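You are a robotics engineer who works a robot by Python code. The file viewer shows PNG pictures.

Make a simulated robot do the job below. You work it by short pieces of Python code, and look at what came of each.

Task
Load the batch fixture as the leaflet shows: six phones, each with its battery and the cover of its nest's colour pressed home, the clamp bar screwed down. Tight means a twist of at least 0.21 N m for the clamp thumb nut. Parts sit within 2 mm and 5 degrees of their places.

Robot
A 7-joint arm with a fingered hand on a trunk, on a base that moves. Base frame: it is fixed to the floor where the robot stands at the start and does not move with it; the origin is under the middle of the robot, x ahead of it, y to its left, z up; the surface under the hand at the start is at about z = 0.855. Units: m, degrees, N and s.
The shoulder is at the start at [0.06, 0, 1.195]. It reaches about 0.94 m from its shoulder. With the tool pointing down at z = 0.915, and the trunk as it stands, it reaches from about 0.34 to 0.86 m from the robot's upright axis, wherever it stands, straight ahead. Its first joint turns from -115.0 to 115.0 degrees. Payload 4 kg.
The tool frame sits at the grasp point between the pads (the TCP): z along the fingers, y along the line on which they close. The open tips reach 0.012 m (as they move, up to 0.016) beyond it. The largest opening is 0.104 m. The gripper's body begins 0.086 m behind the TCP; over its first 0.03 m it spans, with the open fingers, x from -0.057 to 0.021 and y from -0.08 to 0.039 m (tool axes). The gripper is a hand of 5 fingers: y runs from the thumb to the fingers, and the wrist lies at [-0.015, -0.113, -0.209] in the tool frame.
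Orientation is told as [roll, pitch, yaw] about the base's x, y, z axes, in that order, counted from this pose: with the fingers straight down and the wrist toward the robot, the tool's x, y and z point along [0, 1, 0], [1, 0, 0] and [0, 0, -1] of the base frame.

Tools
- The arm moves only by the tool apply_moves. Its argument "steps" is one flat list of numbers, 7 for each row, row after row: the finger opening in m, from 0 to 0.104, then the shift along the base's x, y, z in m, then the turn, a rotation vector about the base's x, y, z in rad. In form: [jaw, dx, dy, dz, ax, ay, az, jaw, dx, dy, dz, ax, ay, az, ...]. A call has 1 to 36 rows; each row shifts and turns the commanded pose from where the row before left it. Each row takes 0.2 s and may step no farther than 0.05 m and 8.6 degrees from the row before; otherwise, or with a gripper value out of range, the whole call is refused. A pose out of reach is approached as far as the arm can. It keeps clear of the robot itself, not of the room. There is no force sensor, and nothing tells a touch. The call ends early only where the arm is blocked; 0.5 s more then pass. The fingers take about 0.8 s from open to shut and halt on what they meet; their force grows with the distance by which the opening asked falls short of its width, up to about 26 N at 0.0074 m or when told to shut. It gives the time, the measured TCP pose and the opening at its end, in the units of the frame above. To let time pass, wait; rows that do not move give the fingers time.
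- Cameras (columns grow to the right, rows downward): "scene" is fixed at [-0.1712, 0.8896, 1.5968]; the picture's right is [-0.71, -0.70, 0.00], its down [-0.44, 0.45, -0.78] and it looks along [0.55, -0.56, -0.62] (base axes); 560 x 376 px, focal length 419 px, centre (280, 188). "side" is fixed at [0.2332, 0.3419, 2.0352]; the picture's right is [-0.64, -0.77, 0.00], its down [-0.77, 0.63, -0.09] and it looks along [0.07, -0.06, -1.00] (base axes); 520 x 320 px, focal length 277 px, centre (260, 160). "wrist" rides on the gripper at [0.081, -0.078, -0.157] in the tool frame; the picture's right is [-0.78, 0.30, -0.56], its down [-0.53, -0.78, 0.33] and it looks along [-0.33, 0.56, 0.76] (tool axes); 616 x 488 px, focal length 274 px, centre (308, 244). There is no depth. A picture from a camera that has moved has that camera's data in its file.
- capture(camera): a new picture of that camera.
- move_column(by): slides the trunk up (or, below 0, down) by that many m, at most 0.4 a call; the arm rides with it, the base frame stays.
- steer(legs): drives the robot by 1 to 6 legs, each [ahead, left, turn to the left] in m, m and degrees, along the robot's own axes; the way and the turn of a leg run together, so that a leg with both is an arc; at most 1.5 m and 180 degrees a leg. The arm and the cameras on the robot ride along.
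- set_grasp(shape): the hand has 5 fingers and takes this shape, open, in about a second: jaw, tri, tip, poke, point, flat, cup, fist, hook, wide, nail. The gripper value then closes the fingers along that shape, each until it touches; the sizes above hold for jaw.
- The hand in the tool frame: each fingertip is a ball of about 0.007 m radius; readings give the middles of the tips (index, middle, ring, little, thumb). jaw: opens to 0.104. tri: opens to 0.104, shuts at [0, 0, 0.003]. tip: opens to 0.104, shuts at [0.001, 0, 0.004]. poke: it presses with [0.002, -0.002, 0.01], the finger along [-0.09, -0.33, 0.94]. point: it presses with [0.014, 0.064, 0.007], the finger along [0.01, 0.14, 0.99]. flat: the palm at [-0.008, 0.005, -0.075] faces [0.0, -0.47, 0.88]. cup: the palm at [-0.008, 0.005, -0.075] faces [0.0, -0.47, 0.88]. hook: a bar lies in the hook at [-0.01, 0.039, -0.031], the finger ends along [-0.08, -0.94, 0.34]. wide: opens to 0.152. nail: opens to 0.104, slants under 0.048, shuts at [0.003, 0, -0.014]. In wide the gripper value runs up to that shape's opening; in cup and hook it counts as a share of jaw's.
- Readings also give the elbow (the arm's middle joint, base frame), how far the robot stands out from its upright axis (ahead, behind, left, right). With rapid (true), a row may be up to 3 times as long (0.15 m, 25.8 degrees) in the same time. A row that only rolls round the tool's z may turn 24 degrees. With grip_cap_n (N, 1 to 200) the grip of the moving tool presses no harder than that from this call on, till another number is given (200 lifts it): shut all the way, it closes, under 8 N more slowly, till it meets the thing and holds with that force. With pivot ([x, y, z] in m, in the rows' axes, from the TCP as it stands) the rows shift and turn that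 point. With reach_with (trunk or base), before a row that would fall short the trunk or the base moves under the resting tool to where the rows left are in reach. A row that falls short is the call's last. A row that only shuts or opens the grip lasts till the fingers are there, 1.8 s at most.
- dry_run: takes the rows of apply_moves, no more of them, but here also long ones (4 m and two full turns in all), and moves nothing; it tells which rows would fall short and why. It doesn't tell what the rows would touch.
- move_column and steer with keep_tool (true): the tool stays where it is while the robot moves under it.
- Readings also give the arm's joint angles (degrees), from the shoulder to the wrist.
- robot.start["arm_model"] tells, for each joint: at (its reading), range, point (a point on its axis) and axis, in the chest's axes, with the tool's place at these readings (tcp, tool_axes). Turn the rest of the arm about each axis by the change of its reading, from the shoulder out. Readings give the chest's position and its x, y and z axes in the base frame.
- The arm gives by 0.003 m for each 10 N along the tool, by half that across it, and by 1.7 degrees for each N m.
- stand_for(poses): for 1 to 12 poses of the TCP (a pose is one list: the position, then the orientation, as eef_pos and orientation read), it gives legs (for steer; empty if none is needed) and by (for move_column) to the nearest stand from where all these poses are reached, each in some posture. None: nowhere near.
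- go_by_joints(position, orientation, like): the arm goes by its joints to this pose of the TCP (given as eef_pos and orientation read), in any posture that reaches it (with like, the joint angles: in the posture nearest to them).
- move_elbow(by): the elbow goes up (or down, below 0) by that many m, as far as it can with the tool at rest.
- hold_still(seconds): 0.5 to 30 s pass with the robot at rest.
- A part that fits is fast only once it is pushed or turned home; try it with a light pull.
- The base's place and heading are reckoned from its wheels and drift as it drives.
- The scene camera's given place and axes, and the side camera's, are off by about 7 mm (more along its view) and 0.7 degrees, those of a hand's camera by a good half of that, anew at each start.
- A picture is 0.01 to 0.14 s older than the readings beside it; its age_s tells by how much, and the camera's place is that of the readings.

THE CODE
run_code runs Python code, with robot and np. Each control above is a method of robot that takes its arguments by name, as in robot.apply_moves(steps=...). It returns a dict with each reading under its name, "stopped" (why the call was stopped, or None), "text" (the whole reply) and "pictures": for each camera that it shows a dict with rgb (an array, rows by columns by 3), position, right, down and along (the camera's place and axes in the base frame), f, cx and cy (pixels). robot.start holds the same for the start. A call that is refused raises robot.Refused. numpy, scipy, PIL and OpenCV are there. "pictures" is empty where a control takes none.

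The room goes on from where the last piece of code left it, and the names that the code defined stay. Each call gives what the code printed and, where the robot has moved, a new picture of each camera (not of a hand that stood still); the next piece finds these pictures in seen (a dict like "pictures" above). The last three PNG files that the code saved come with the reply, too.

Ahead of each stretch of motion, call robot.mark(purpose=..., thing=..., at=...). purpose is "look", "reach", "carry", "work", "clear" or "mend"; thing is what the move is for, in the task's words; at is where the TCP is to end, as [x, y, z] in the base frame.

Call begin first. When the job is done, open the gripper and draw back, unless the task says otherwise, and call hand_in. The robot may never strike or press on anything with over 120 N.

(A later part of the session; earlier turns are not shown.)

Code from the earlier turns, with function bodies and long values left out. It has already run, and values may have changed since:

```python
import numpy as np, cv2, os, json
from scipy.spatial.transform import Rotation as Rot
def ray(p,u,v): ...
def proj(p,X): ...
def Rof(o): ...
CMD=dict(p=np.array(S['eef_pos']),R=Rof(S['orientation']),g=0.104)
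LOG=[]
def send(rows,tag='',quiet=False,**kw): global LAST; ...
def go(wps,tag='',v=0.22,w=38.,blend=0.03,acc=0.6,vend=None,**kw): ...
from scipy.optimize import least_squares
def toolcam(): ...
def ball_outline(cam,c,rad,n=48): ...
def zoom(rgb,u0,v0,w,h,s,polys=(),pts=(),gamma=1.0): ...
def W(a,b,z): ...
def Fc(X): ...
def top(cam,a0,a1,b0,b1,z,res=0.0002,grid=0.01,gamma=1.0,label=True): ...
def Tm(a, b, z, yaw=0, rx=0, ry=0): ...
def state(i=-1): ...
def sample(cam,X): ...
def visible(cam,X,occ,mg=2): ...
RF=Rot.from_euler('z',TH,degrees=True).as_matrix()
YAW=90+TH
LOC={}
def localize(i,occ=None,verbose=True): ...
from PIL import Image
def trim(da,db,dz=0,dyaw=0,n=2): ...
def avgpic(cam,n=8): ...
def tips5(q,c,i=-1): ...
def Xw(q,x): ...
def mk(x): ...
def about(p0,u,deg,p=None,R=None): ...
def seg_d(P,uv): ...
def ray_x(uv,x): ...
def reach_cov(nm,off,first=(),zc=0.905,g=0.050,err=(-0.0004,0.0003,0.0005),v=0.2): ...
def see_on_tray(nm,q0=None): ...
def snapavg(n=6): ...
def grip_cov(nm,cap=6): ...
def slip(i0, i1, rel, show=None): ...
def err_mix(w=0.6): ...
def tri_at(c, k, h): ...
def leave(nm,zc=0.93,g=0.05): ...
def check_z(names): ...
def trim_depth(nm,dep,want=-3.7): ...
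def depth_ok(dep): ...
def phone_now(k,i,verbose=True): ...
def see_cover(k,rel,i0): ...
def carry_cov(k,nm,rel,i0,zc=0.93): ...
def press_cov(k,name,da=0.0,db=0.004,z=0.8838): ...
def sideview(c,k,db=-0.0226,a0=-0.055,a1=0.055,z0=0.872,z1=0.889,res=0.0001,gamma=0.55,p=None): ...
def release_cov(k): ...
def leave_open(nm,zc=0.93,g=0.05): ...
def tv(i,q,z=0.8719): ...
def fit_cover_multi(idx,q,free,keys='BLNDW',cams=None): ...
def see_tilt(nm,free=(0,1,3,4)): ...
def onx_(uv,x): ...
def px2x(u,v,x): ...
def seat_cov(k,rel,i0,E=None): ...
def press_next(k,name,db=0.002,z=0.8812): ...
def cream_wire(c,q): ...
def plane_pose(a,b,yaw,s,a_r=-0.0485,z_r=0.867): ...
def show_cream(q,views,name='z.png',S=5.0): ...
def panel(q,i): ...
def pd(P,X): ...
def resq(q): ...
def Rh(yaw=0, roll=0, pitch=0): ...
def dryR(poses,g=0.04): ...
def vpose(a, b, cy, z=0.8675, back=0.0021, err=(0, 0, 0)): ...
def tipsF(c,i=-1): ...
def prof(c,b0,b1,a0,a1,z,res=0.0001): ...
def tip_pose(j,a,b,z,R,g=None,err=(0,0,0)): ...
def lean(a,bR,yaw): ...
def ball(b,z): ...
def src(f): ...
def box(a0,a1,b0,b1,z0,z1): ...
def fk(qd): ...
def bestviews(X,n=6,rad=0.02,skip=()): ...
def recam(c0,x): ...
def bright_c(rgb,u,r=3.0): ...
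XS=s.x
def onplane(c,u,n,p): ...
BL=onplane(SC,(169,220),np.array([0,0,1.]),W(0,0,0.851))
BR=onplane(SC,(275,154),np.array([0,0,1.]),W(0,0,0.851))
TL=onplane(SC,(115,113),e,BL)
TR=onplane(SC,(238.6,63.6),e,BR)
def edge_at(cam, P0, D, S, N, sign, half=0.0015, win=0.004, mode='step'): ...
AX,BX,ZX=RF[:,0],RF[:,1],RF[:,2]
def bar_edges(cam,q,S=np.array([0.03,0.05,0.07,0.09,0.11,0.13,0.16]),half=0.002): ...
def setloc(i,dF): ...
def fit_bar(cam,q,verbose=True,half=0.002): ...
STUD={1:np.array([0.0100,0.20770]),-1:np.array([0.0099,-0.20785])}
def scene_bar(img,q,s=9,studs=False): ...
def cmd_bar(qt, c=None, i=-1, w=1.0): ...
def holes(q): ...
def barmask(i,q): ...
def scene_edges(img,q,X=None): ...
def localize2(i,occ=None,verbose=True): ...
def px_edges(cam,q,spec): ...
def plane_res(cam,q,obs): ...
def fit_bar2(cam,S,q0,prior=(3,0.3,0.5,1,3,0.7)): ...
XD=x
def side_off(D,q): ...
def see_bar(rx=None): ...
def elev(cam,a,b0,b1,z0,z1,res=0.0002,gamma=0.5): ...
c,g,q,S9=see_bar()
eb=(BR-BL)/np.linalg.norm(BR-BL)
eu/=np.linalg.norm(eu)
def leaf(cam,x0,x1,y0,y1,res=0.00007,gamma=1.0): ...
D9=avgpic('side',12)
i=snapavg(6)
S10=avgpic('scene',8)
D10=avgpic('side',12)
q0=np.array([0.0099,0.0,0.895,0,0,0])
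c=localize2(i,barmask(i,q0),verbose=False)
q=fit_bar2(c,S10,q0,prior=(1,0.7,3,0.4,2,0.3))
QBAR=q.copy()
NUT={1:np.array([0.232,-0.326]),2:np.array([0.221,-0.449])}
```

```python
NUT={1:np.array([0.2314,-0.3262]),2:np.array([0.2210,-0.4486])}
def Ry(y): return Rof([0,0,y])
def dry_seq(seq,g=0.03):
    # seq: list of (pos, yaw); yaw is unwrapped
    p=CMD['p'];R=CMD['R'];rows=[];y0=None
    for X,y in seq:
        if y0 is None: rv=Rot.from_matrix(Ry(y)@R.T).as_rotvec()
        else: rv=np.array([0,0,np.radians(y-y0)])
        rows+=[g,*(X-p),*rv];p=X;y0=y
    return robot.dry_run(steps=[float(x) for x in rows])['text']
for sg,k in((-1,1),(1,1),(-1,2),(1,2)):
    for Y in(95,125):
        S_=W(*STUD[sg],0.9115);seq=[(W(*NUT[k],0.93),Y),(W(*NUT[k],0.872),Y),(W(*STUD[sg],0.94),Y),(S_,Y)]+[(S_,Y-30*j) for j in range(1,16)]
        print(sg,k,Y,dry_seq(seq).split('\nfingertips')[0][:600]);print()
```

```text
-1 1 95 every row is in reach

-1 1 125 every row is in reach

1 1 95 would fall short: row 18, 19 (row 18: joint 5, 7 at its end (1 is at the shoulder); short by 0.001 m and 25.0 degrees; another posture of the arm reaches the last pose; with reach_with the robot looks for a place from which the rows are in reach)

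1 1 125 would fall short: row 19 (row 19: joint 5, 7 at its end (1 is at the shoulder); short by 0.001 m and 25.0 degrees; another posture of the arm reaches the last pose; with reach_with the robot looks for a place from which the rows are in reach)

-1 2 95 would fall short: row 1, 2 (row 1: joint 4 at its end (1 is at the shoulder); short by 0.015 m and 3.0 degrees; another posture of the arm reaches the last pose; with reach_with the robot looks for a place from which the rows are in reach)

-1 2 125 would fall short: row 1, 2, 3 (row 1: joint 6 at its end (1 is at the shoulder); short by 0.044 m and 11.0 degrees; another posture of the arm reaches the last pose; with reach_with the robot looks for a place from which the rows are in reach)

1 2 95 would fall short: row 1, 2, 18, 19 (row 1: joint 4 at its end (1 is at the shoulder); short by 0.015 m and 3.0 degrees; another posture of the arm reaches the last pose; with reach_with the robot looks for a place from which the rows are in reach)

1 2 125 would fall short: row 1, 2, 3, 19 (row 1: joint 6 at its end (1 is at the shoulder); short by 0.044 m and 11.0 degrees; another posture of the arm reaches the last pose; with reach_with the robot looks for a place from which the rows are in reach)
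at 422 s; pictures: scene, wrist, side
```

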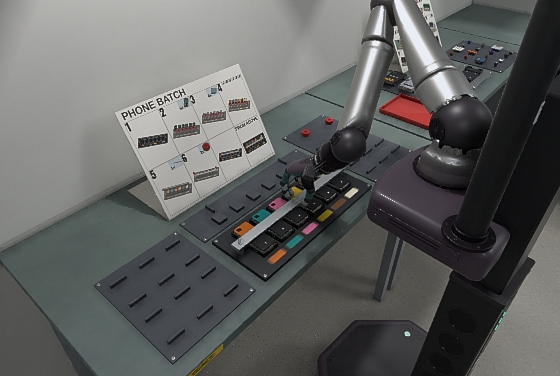

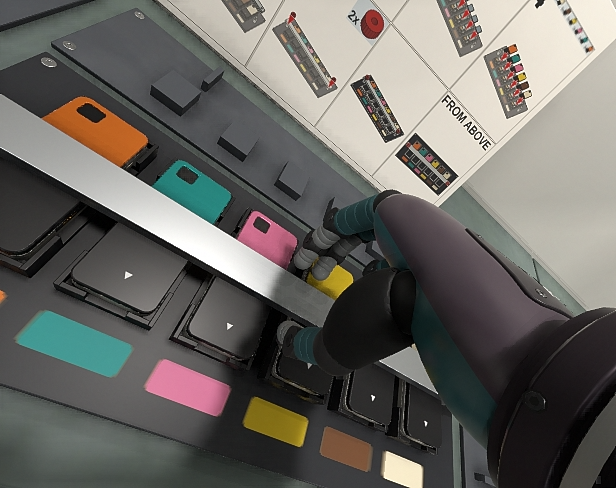

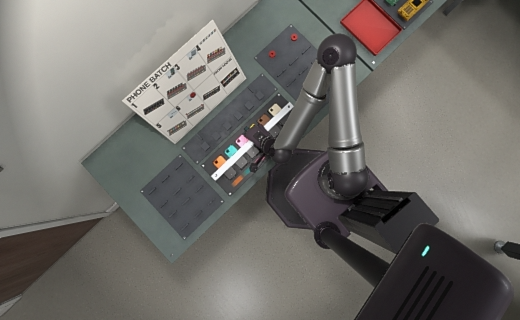

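```python
def nut_pose(P,yaw,z,off=(0,0.0015),err=(0,0,0)):
    R=Ry(yaw);return W(P[0]-err[0],P[1]-err[1],z-err[2])-R@np.array([off[0],off[1],0]),R
def red(rgb):
    f=rgb.astype(np.float32);return f[...,0]-0.5*(f[...,1]+f[...,2])
def fit_nut(cam,X0,occ=None,R=None,verbose=True):
    # centre of the nut's top face from its bore (dark disc) and its rim; X0 is a guess, the height is kept
    R=RF if R is None else R;ang=np.linspace(0,2*np.pi,72,endpoint=False);U=np.stack([np.cos(ang),np.sin(ang),0*ang],1)@R.T;X=np.array(X0,float);out={}
    G=np.arange(-0.005,0.0051,0.00025);D=np.array([[x,y,0] for x in G for y in G])@R.T
    I=lambda P:sample(cam,P)[0][...,0]
    sc=I(X+D[:,None]+U[::3]*0.0058).mean(1)-I(X+D[:,None]+U[::3]*0.003).mean(1);X=X+D[sc.argmax()]
    for nm,rad,sg,half in(('bore',0.0043,1,0.0016),('rim',0.0138,-1,0.002)):
        Y=X.copy()
        for it in range(2):
            rs=np.arange(rad-half,rad+half,0.00008);P=Y+U[:,None]*rs[None,:,None];S_=sample(cam,P)[0].astype(float);v=S_[...,0] if nm=='bore' else S_[...,0]-0.3*(S_[...,1]+S_[...,2])
            gr=np.clip(sg*np.gradient(v,axis=1),0,None)**3;re=(gr*rs).sum(1)/(gr.sum(1)+1e-12);A=np.c_[np.cos(ang),np.sin(ang),np.ones(72)]
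            ok=np.ones(72) if occ is None else visible(cam,Y+U*(rad+0.001),occ).astype(float)
            if nm=='rim': ok*=(S_[:,3,0]>1.4*S_[:,3,1])
            w=ok.copy()
            for _ in range(6):
                x=np.linalg.lstsq(A*w[:,None],re*w,rcond=None)[0];w=ok/np.sqrt(1+((re-A@x)/0.00015)**2)
            Y=Y+R@[x[0],x[1],0]
        out[nm]=(Y,x[2],int(ok.sum()))
    if verbose: print('  nut',{k:((Fc(v[0])*1e3).round(2).tolist(),round(v[1]*1e3,2),v[2]) for k,v in out.items()})
    return out
def nut_pic(c,X,name='z.png',i=-1):
    u=proj(c,X);ang=np.linspace(0,2*np.pi,50);U=np.stack([np.cos(ang),np.sin(ang),0*ang],1)
    im=zoom(c['rgb'],u[0]-55,u[1]-55,110,120,8,polys=[proj(c,X+U*r) for r in(0.0043,0.014)],gamma=0.7)
    if name:Image.fromarray(im).save(name)
    return im
t,Rt=nut_pose(NUT[1],80,0.8708,err=(0.0003,-0.0007,0.001))
c0=CMD['p'].copy();u=(t-c0)*[1,1,0];u/=np.linalg.norm(u)
P=[(np.r_[c0[:2],0.918],CMD['R'],0.037),(np.r_[(c0+u*0.03)[:2],0.935],Ry(10),0.040),(np.r_[(t-u*0.015)[:2],0.915],Rt,0.043),(t+[0,0,0.022],Rt,0.043),(t,Rt,0.043)]
print(dryR([p[:2] for p in P]))
robot.mark(purpose='reach',thing='first thumb nut',at=list(t))
go(P,'at nut 1',v=0.22,w=40,blend=0.018,acc=0.3,vend=0.15);state()
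i=snapavg(4);c=localize(i);o=fit_nut(c,W(*NUT[1],0.873));X=o['bore'][0];print('  in tool',(c['R'].T@(X-c['t'])*1e3).round(2),tipsF(c));nut_pic(c,X);
```

```text
every row is in reach
fingertips at the last pose, as now bent (base frame): [[0.631, -0.037, 0.866], [0.648, -0.04, 0.866], [0.658, -0.074, 0.927], [0.669, -0.078, 0.933], [0.629, -0.09, 0.867]]
# 338 at nut 1 t 426.4 pos [0.6347, -0.0619, 0.8699] ori [-0.2, -0.3, 79.8] w 0.0416 stopped None | cmd [ 0.6337 -0.0623  0.8698] [ 0.  0. 80.] q [43.6, 79.8, 35.9, 50.6, -0.8, 67.1, -110.9]
  tcp(F) mm [ 231.24 -326.87  870.17] ori [ -0.26  -0.29 -14.28] meas-cmd(F) [0.51 0.09 0.37] w 0.0416 tips [[7.7, 28.4, 3.9], [-7.9, 28.9, 3.4], [0.0, -28.7, 3.7]]
  loc 339 ['bt_fr', 'bt_nr', 'fx_fr'] rms 0.17 shift(F) [-0.89  0.41  0.17] [ 0.    0.01 -0.  ] true-cmd(F) [-0.39  0.5   0.54]
  nut {'bore': ([231.28, -326.03, 873.0], np.float64(4.27), 72), 'rim': ([231.42, -325.96, 873.0], np.float64(13.8), 72)}
  in tool [-0.81  0.65 -2.65] [[229.9, -297.0, 866.6], [245.2, -300.4, 867.1], [223.3, -354.2, 866.5]]
at 426 s; pictures: scene, wrist, side, z.png
```

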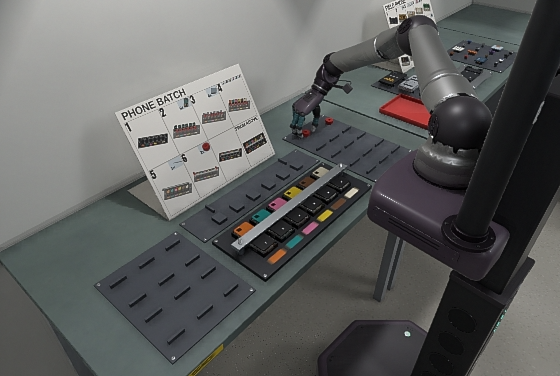

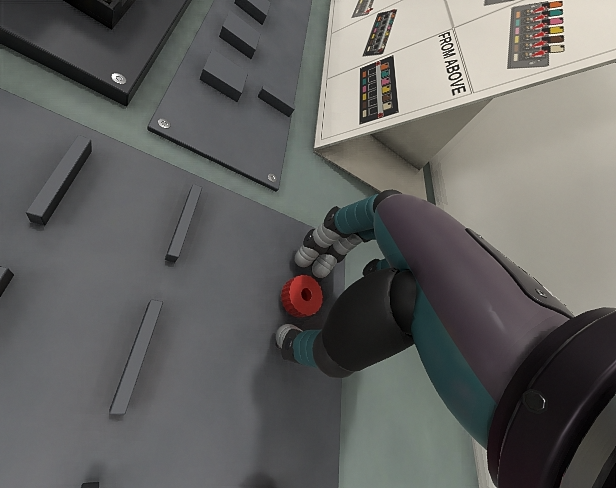

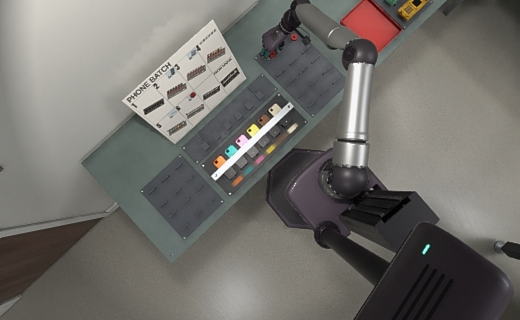

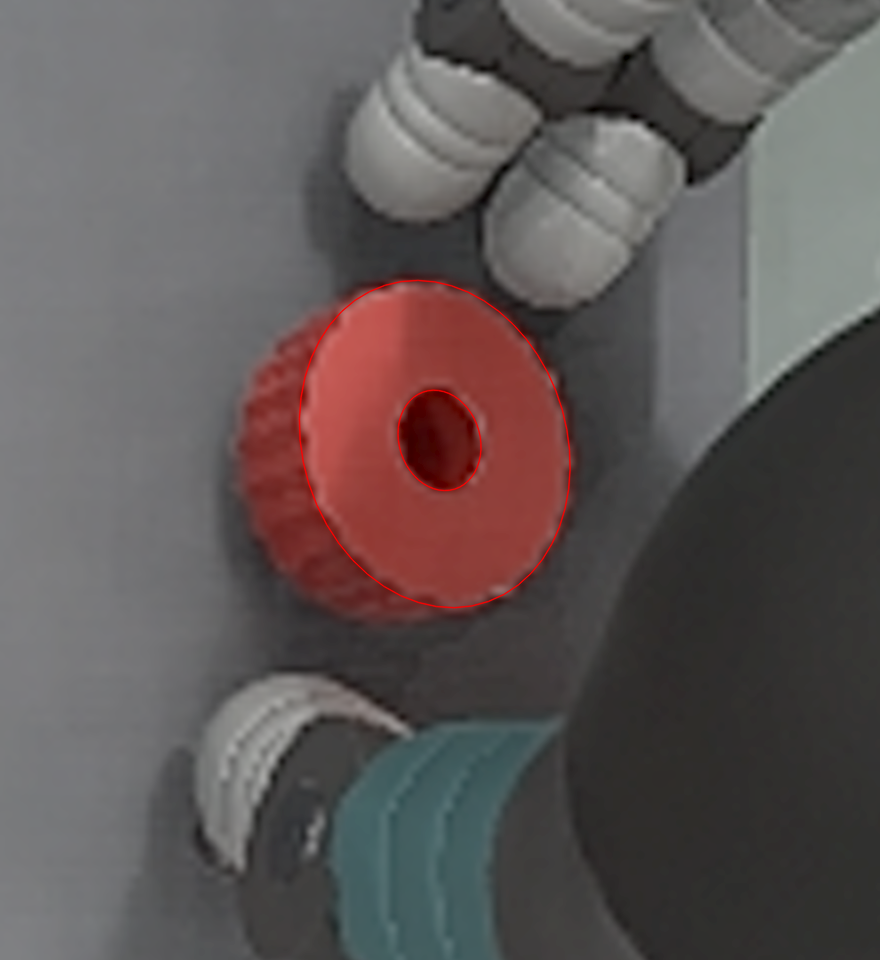

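```python
send([[0.034,0,0,0,0,0,0],[0.008,0,0,0,0,0,0]],'grip nut',grip_cap_n=22);state()
iN=snapavg(6);c=localize(iN);o=fit_nut(c,X);X=(o['bore'][0]+o['rim'][0])/2;relN=(c['R'].T@(X-c['t']),c['R'].T@RF);print('  in tool',(relN[0]*1e3).round(2),tipsF(c));nut_pic(c,X);
```

```text
# 340 grip nut t 428.0 pos [0.635, -0.0615, 0.8697] ori [-0.2, -0.3, 79.8] w 0.0239 stopped None | cmd [ 0.6337 -0.0623  0.8698] [ 0.  0. 80.] q [43.5, 79.9, 35.9, 50.5, -0.8, 67.1, -110.9]
  tcp(F) mm [ 231.57 -326.48  869.92] ori [ -0.26  -0.3  -14.28] meas-cmd(F) [0.84 0.47 0.12] w 0.0239 tips [[9.0, 18.1, 2.3], [-9.0, 18.4, 2.8], [1.0, -16.1, 1.7]]
  loc 341 ['bt_fr', 'bt_nr', 'fx_fr'] rms 0.25 shift(F) [-0.96  0.78 -0.2 ] [-0.    0.02 -0.01] true-cmd(F) [-0.12  1.25 -0.07]
  nut {'bore': ([230.91, -324.25, 873.0], np.float64(4.21), 72), 'rim': ([231.12, -324.54, 873.0], np.float64(13.48), 66)}
  in tool [-0.07  1.38 -3.27] [[226.4, -305.9, 867.5], [243.9, -310.1, 867.1], [225.7, -341.1, 867.9]]
at 428 s; pictures: scene, wrist, side, z.png
```

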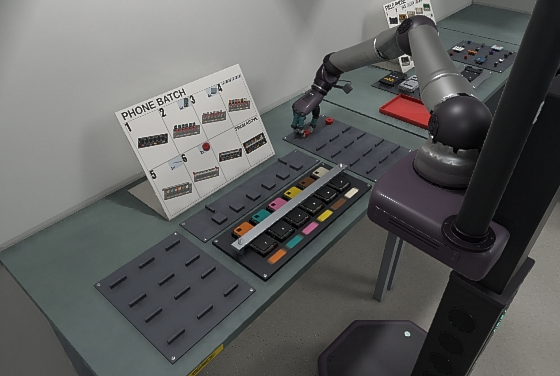

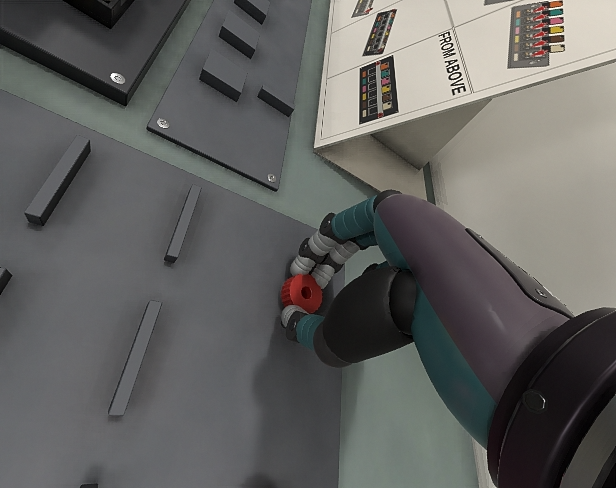

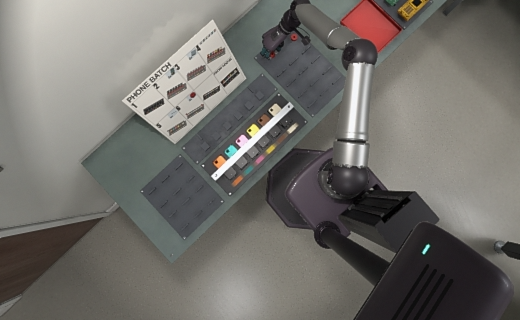

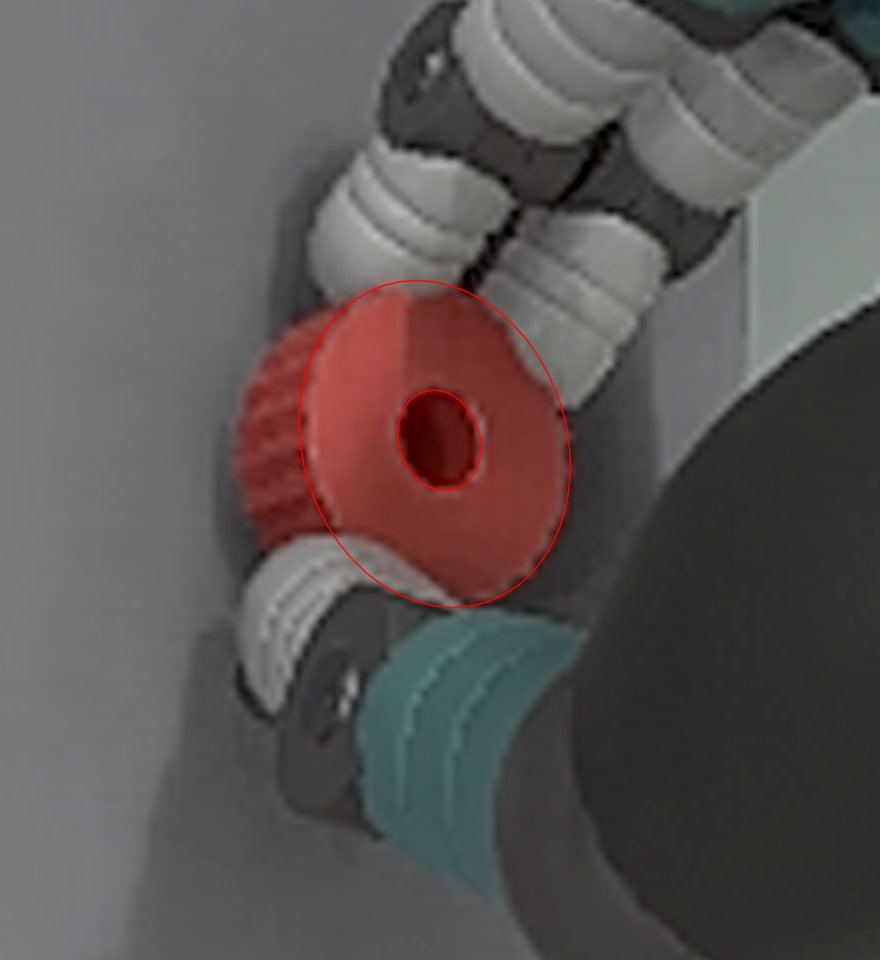

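```python
def ballsmask(i,r=0.0078):
    c=toolcam();m_=np.zeros((488,616),np.uint8)
    for j in(0,1,4):
        T=LOG[i]['tips'][j];sg=-1 if j==4 else 1
        o=np.vstack([ball_outline(c,T,r),ball_outline(c,T+np.array([-0.002 if j==4 else 0,sg*0.005,-0.015]),r+0.001)])
        if j==4: cv2.fillConvexPoly(m_,cv2.convexHull(np.round(o*16).astype(np.int32)),1,cv2.LINE_8,4)
        else: cv2.fillConvexPoly(m_,cv2.convexHull(np.round(o*16).astype(np.int32)),1,cv2.LINE_8,4)
    return m_>0
def nut6(i,x0,verbose=True,prior=(3,3,0.5,8,8),show=None):
    # pose of the nut in the tool frame: top centre (m) and tilt about tool x, y (deg)
    tc=dict(toolcam());tc['rgb']=LOG[i]['pic']['rgb'];occ=ballsmask(i);x=np.array(x0,float);x0=x.copy();sc=np.array([1e-3,1e-3,1e-3,1,1]);C=np.array(tc['position'])
    ang=np.linspace(0,2*np.pi,72,endpoint=False);U=np.stack([np.cos(ang),np.sin(ang),0*ang],1)
    def pose(x): return x[:3],Rot.from_rotvec(np.radians([x[3],x[4],0])).as_matrix()
    for it in range(4):
        t,R=pose(x);obs=[];vd=R.T@(C-t);vd=vd[:2]/np.linalg.norm(vd[:2]);fac=U[:,:2]@vd
        for nm,rad,z,sel,sg in(('bore',0.00425,0,fac>-2,1),('far',0.0138,0,fac<-0.15,-1),('near',0.0138,0,fac>0.45,-1),('low',0.0138,0.0118,fac>0.2,-1)):
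            rs=np.arange(-0.0015,0.0015,0.00006)+rad
            for k in np.nonzero(sel)[0]:
                aa=ang[k]+np.radians([-5,-2.5,0,2.5,5]);Uk=np.stack([np.cos(aa),np.sin(aa),0*aa],1)
                P=t+(Uk[:,None]*rs[None,:,None]+[0,0,z])@R.T
                if nm!='bore' and not visible(tc,P[2,[5,25,45]],occ).all():continue
                S_=sample(tc,P)[0].astype(float).mean(0);v=S_[:,0] if nm in('bore','near') else S_[:,0]-0.5*(S_[:,1]+S_[:,2])
                gr=np.clip(sg*np.gradient(v),0,None)**3;re=(gr*rs).sum()/(gr.sum()+1e-12);obs.append((nm,proj(tc,t+R@(U[k]*re+[0,0,z])),rad,z))
        Dr=np.array([ray(tc,*o[1]) for o in obs]);rad=np.array([o[2] for o in obs]);zz=np.array([o[3] for o in obs]);nms=np.array([o[0] for o in obs]);bias=np.array([NB.get(n,0) for n in nms])
        def res(x):
            t,R=pose(x);c0=R.T@(C-t);d=Dr@R;P=c0+d*((zz-c0[2])/d[:,2])[:,None];return (np.hypot(P[:,0],P[:,1])-rad)*1e3-bias
        x=least_squares(lambda x:np.r_[res(x)/0.15,(x-x0)/sc/np.array(prior)],x,x_scale=sc,loss='cauchy',f_scale=1.5).x
    r=res(x)
    if verbose: print('  nut6',i,(x/sc).round(2),{str(n):(int((nms==n).sum()),round(float(np.median(r[nms==n])),2),round(float(r[nms==n].std()),2)) for n in set(nms)})
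    if show is not None:
        t,R=pose(x);Uc=np.vstack([U,U[:1]]);show.append(zoom(tc['rgb'],270,262,66,66,12,polys=[proj(tc,t+(Uc*r_+[0,0,z])@R.T) for r_,z in((0.00425,0),(0.0138,0),(0.0138,0.0118))] if show_poly else [],pts=[o[1] for o in obs] if show_poly else [],gamma=0.7))
    return x
NB={};show_poly=True;sh=[]
nut6(339,[-0.0008,0.0007,-0.00265,0,0],prior=(3,3,0.01,0.01,0.01))
xa=nut6(339,[-0.0008,0.0007,-0.00265,0,0],show=sh);xb=nut6(341,[0,0.0014,-0.003,0,0],show=sh)
Image.fromarray(np.vstack([np.hstack(sh),np.hstack([zoom(LOG[i]['pic']['rgb'],270,262,66,66,12,gamma=0.7) for i in(339,341)])])).save('z.png')
```

```text
nut6 339 [-0.9   0.76 -2.65  0.    0.  ] {'low': (31, -0.54, 0.16), 'near': (25, -0.17, 0.1), 'bore': (72, 0.06, 0.18), 'far': (32, -0.05, 0.04)}
  nut6 339 [-2.67  2.46  0.72 -0.74 -1.43] {'low': (31, -0.07, 0.14), 'near': (25, -0.03, 0.11), 'bore': (72, 0.1, 0.2), 'far': (32, 0.07, 0.11)}
  nut6 341 [-2.29  3.71  0.95 -0.06 -0.16] {'low': (20, -0.09, 0.12), 'near': (16, -0.1, 0.16), 'bore': (72, 0.1, 0.19), 'far': (14, 0.21, 0.11)}
at 428 s; pictures: z.png
```

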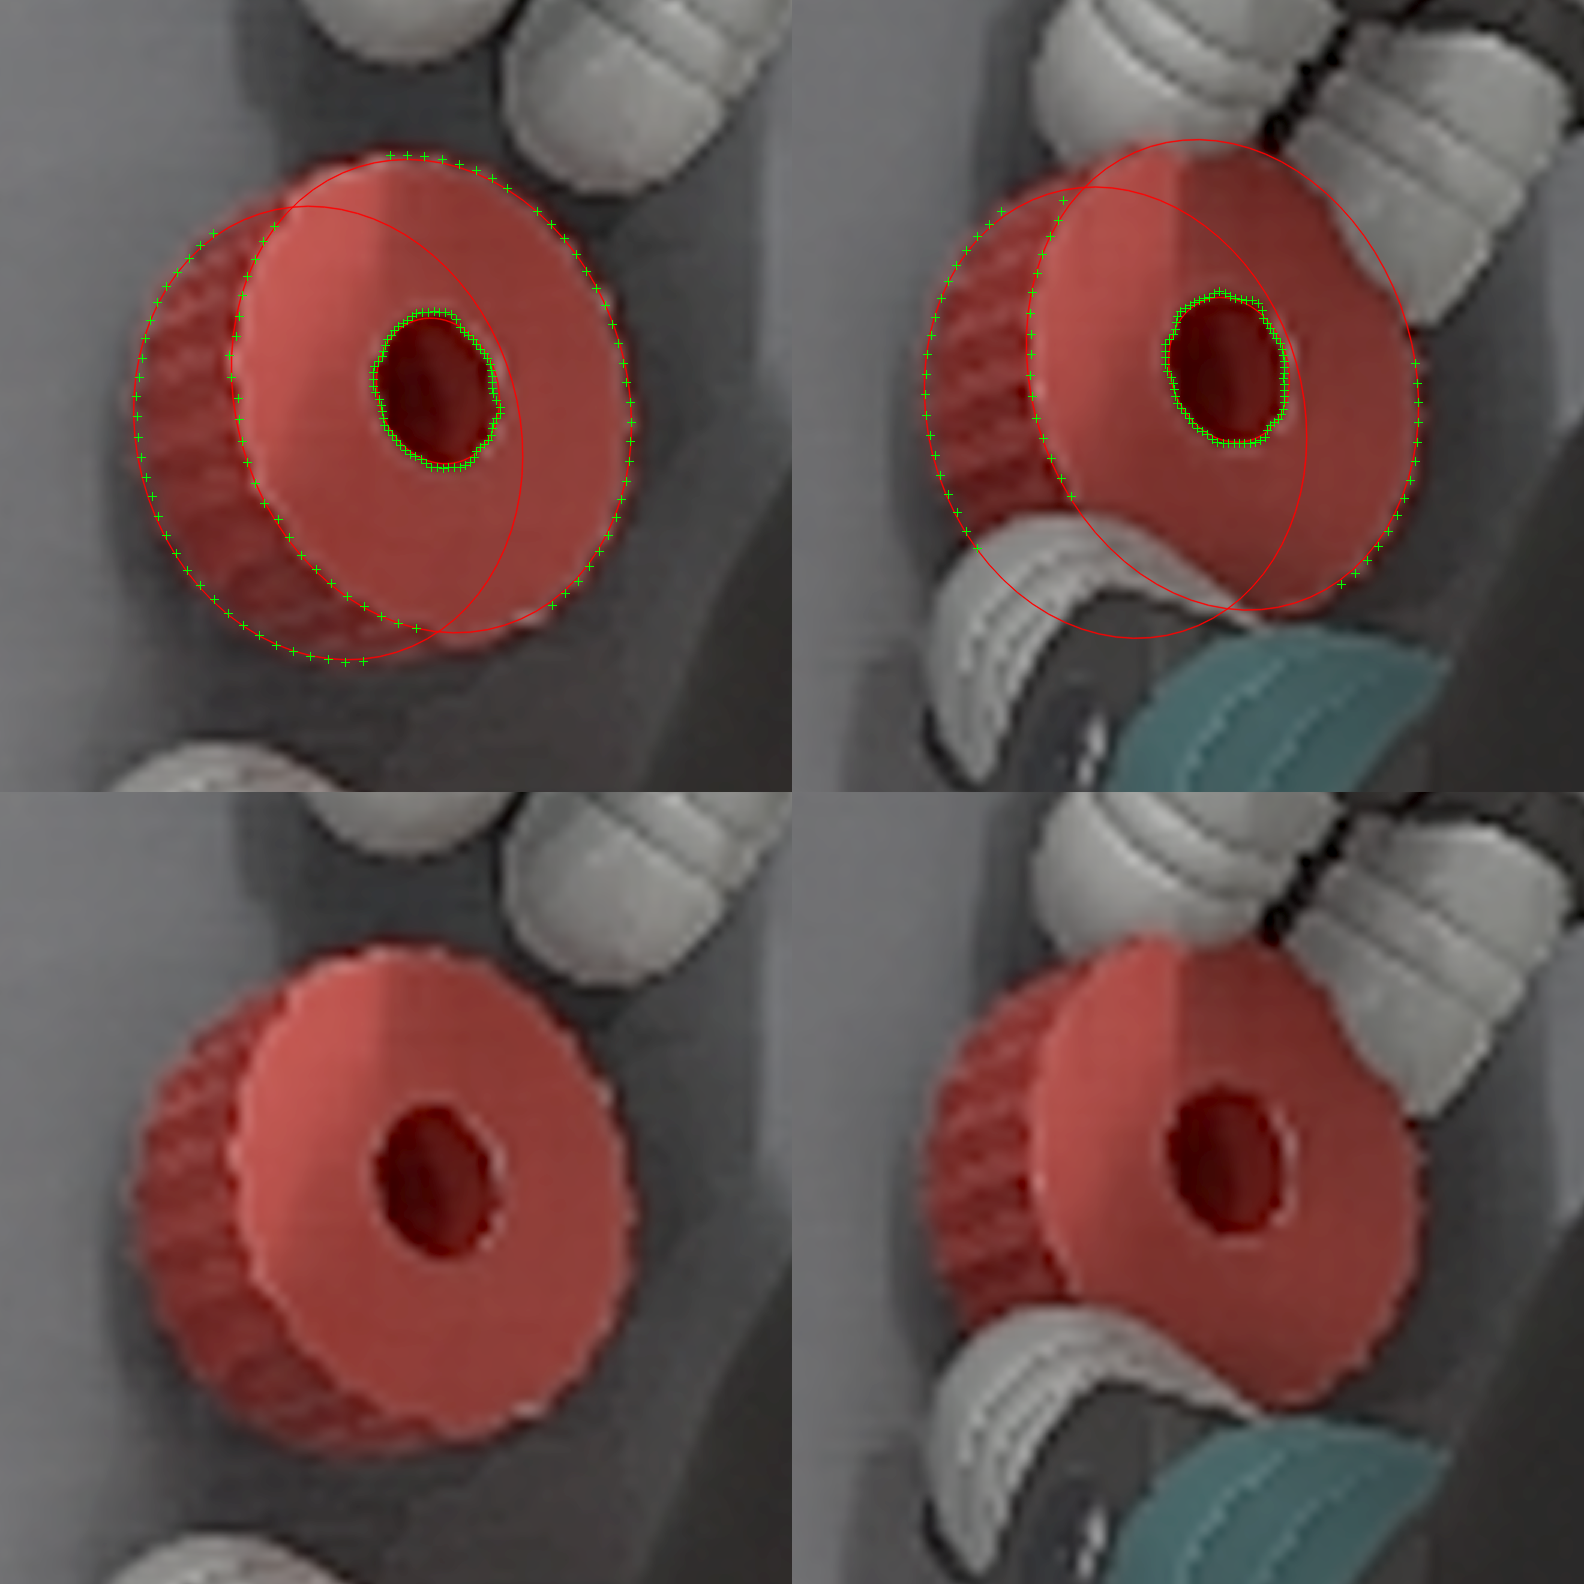

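```python
NB={'low':-0.54,'near':-0.17,'bore':0.06,'far':-0.05}
xa=nut6(339,[-0.0008,0.0007,-0.00265,0,0],prior=(3,3,0.01,8,8));XN=nut6(341,[0,0.0014,-0.003,0,0],prior=(3,3,0.01,8,8))
def nut_in_F(c,x):
    R=c['R']@Rot.from_rotvec(np.radians([x[3],x[4],0])).as_matrix();t=c['t']+c['R']@x[:3];ax=R[:,2]
    return Fc(t),Fc(t+ax*0.016),np.degrees((-ax@RF)[:2])
def see_nut(sg,x0,pic='z.png'):
    i=snapavg(6);c=localize2(i,barmask(i,QBAR),verbose=False);x=nut6(i,x0,prior=(3,3,0.01,8,8));tp,bt,ln=nut_in_F(c,x)
    print('  top z %.2f'%(tp[2]*1e3),'top off',((tp[:2]-STUD[sg])*1e3).round(2),'bottom off',((bt-np.r_[STUD[sg],0.909])*1e3).round(2),'lean',ln.round(1),'true-cmd',(((c['t']-LOG[i]['cmd_p'])@RF)*1e3).round(2))
    if pic: Image.fromarray(zoom(c['rgb'],235,240,120,120,8,gamma=0.7)).save(pic)
    return c,x,bt
def carry_nut(sg,x,yaw,err):
    Rt=Ry(yaw);t=W(STUD[sg][0]-err[0],STUD[sg][1]-err[1],0.928-err[2])-Rt@x[:3]
    c0=CMD['p'].copy();u=(t-c0)*[1,1,0];u/=np.linalg.norm(u);g=CMD['g']
    P=[(c0+[0,0,0.02],CMD['R'],g),(np.r_[(c0+u*0.03)[:2],0.93],CMD['R'],g),(np.r_[(t-u*0.012)[:2],0.942],Rt,g),(t+[0,0,0.008],Rt,g),(t,Rt,g)]
    robot.mark(purpose='carry',thing='thumb nut',at=list(t-[0,0,0.014]))
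    go(P,'nut over stud',v=0.22,w=40,blend=0.018,acc=0.3,vend=0.12);state()
carry_nut(-1,XN,YAW,(-0.0004,0.0002,0.0008))
c,XN,bt=see_nut(-1,XN)
```

```text
nut6 339 [-0.88  0.75 -2.65  0.28 -0.14] {'low': (31, -0.04, 0.15), 'near': (25, -0.03, 0.1), 'bore': (72, -0.01, 0.18), 'far': (32, 0.02, 0.02)}
  nut6 341 [-0.22  1.72 -3.    0.77  1.27] {'low': (20, -0.09, 0.11), 'near': (16, -0.05, 0.19), 'bore': (72, -0.03, 0.17), 'far': (13, 0.08, 0.05)}
# 342 nut over stud t 431.3 pos [0.4062, 0.0374, 0.925] ori [0.0, -0.3, 93.7] w 0.0228 stopped None | cmd [0.4053 0.0389 0.9242] [ 0.    0.   94.07] q [62.3, 53.0, 40.8, 109.4, -0.7, 47.5, -121.8]
  tcp(F) mm [  10.73 -211.41  924.26] ori [-0.02 -0.28 -0.39] meas-cmd(F) [ 0.64 -1.65  0.06] w 0.0228 tips [[9.5, 17.3, 4.0], [-9.0, 18.4, 2.8], [0.6, -16.9, 2.1]]
  nut6 343 [-0.21  1.37 -3.    1.69 -1.12] {'low': (20, -0.18, 0.15), 'near': (15, 0.17, 0.51), 'bore': (72, 0.0, 0.22), 'far': (13, -0.06, 0.22)}
  top z 928.73 top off [ 1.77 -1.3 ] bottom off [ 2.08 -1.71  3.73] lean [-1.1  1.5] true-cmd [ 1.37 -0.75  1.52]
at 431 s; pictures: scene, wrist, side, z.png
```

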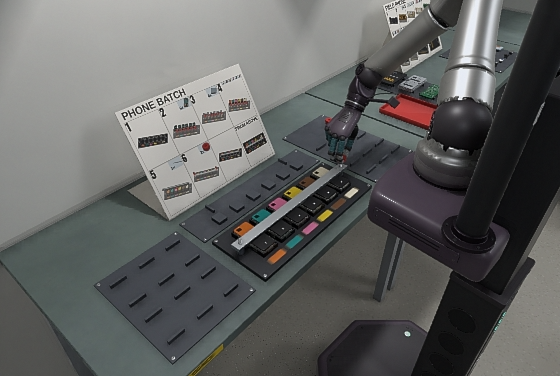

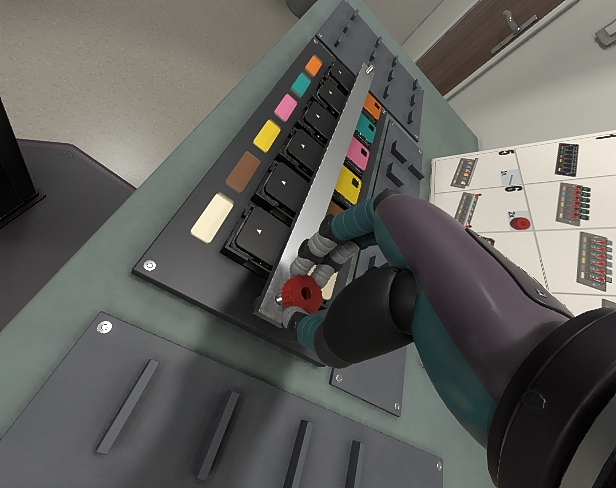

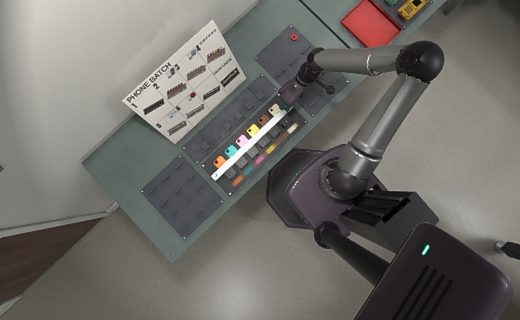

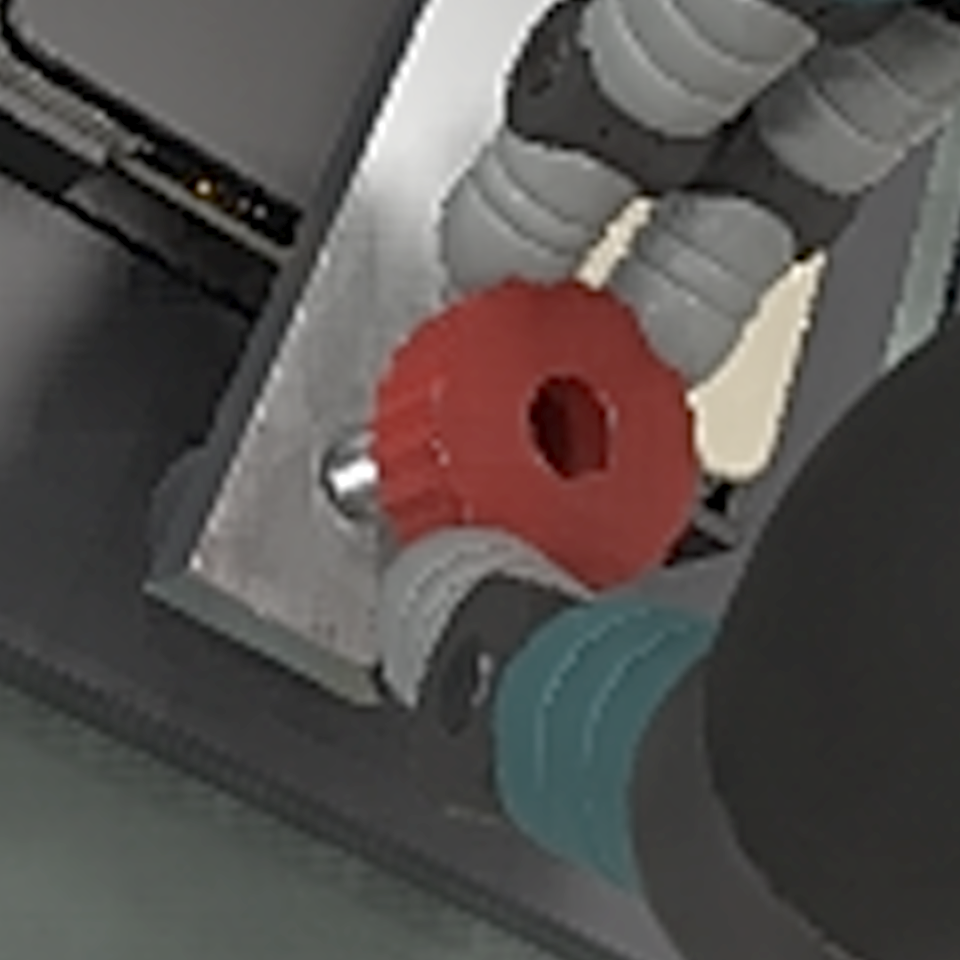

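```python
i=len(LOG)-1;c=localize2(i,barmask(i,QBAR))
ang=np.linspace(0,2*np.pi,50);U=np.stack([np.cos(ang),np.sin(ang),0*ang],1)
def wire(c,sg,zb=0.895):
    P=[[W(a,b,z) for a,b in((-0.003,sg*0.17),(-0.003,sg*0.2248),(0.023,sg*0.2248),(0.023,sg*0.17))] for z in(zb,zb-0.01)]
    P=[np.array(p)+RF@[0,-0.0002,0] for p in P]+[W(*STUD[sg],zb)+U*0.004,W(*STUD[sg],0.909)+U*0.004,W(*STUD[sg],0.864)+U*0.009]
    return [proj(c,p) for p in P]
Image.fromarray(zoom(c['rgb'],245,255,90,85,12,polys=wire(c,-1),gamma=0.6)).save('z.png')
for zb in(0.894,0.895,0.896):
    t_,R_=Tm(0.00995,-0.0003,zb,0);print(zb,'near top',(edge_at(c,t_+R_@[-0.013,0,0],BX,[-0.21,-0.18,-0.12,-0.05],AX,1,0.002,0.006)[:,0]*1e3).round(2),'far top',(edge_at(c,t_+R_@[0.013,0,0],BX,[-0.08,0.0],AX,-1,0.002,0.01)[:,0]*1e3).round(2),'end',(edge_at(c,t_+R_@[0,-0.2248,0],AX,[-0.005],BX,1,0.002,0.005)[:,0]*1e3).round(2))
```

```text
loc2 343 {'L0': [0.0, -0.1], 'L1': [-0.1, 0.1], 'L2': [0.0, -0.1], 'L3': [0.0, -0.0], 'L4': [0.1, -0.2], 'L5': [0.3, -0.3], 'bt_fr': [-0.0, 0.2], 'cv_fl': [-0.0, 0.0], 'cv_nl': [0.3, 0.0], 'fx_nr': [-0.2, 0.1], 't1': [-0.1, 0.0], 't2': [-0.1, 0.1], 't3': [-0.1, -0.0], 't4': [-0.1, -0.1], 't5': [0.0, 0.0]} shift(F) [0.73 0.9  1.46] [-0.05  0.03 -0.  ] true-cmd(F) [ 1.37 -0.75  1.52]
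0.894 near top [0.26 0.33 0.24 0.12] far top [0.14 0.19] end [0.9]
0.895 near top [-0.1  -0.02 -0.14 -0.25] far top [-0.33 -0.25] end [0.55]
0.896 near top [-0.45 -0.39 -0.52 -0.59] far top [-0.81 -0.72] end [0.19]
at 431 s; pictures: z.png
```

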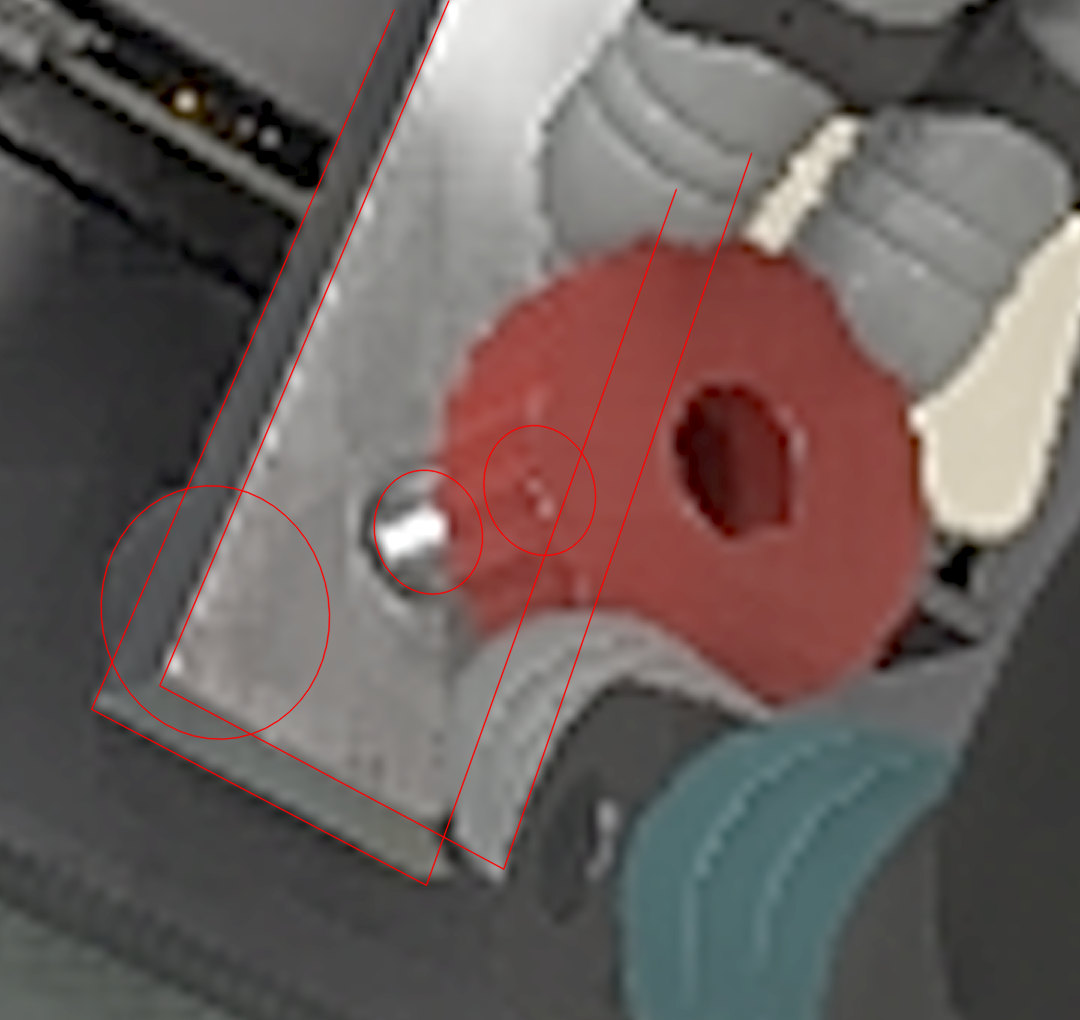

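```python
trim(-1.7,1.3,-1.8,n=3)
c,XN,bt=see_nut(-1,XN)
```

```text
# 344 trim t 432.3 pos [0.4027, 0.0387, 0.9239] ori [-0.1, -0.3, 93.7] w 0.0228 stopped None | cmd [0.4035 0.0401 0.9224] [ 0.    0.   94.07] q [62.4, 53.1, 40.6, 109.9, -0.8, 46.9, -122.0]
  tcp(F) mm [   8.11 -209.45  923.55] ori [-0.17 -0.32 -0.42] meas-cmd(F) [-0.27 -0.99  1.15] w 0.0228 tips [[9.5, 17.3, 4.0], [-9.0, 18.4, 2.8], [0.6, -16.9, 2.1]]
  nut6 345 [-0.21  1.39 -3.    1.68 -1.2 ] {'low': (20, -0.17, 0.14), 'near': (15, 0.18, 0.5), 'bore': (72, -0.03, 0.24), 'far': (13, -0.05, 0.22)}
  top z 926.11 top off [-0.68 -0.11] bottom off [-0.34 -0.53  1.12] lean [-1.2  1.5] true-cmd [ 0.61 -0.88  0.71]
at 432 s; pictures: scene, wrist, side, z.png
```

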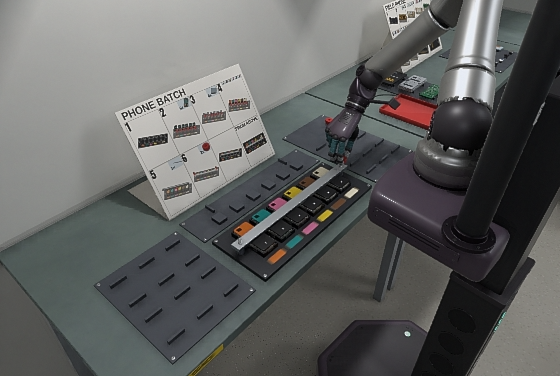

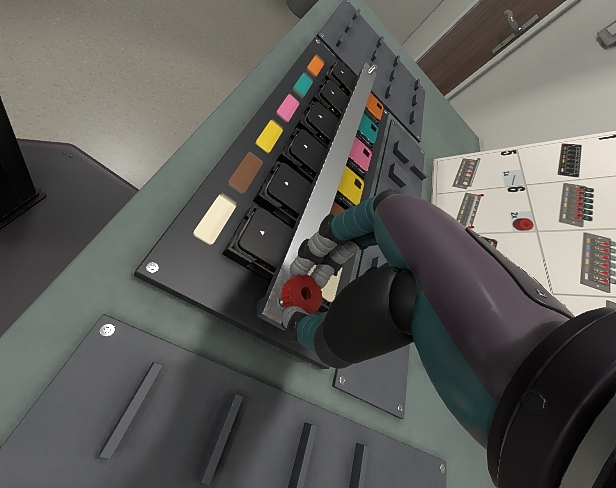

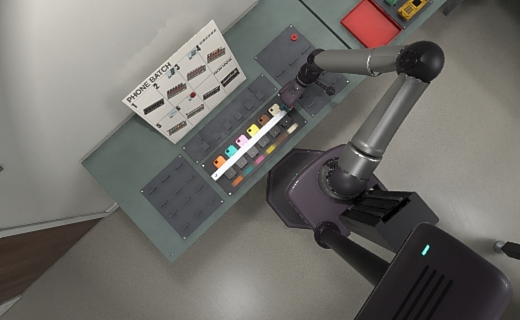

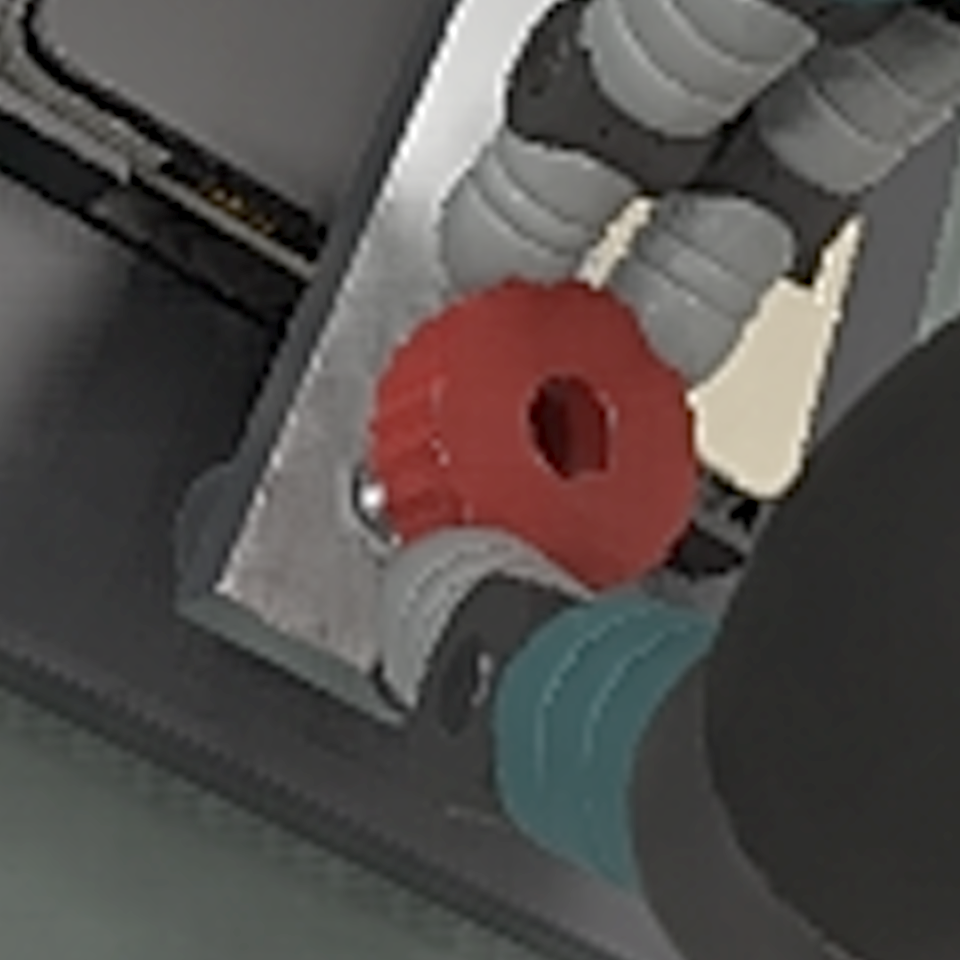

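```python
rows=[[CMD['g'],*(RF@np.array(d)*1e-3),0,0,0] for d in([0.3,0.3,-0.6],[0,0,-1.3],[0,0,-1.6],[0,0,-1.8],[0,0,-1.2],[0,0,-0.5])]
send(rows,'nut onto stud');state()
c,XN,bt=see_nut(-1,XN)
```

```text
# 346 nut onto stud t 433.9 pos [0.4037, 0.0382, 0.9167] ori [-0.1, -0.3, 93.7] w 0.0228 stopped None | cmd [0.4038 0.0404 0.9154] [ 0.    0.   94.07] q [62.0, 54.1, 40.1, 109.7, -1.2, 46.2, -122.1]
  tcp(F) mm [   8.89 -209.43  916.73] ori [-0.14 -0.33 -0.38] meas-cmd(F) [ 0.21 -1.26  1.33] w 0.0228 tips [[9.5, 17.3, 4.0], [-9.0, 18.4, 2.8], [0.6, -16.9, 2.1]]
  nut6 347 [-0.2   1.43 -3.    1.74 -1.49] {'low': (20, -0.16, 0.13), 'near': (15, 0.16, 0.51), 'bore': (72, -0.04, 0.26), 'far': (13, -0.02, 0.15)}
  top z 919.17 top off [-0.59  0.55] bottom off [-0.17  0.14 -5.82] lean [-1.5  1.5] true-cmd [ 0.42 -0.55  0.76]
at 434 s; pictures: scene, wrist, side, z.png
```

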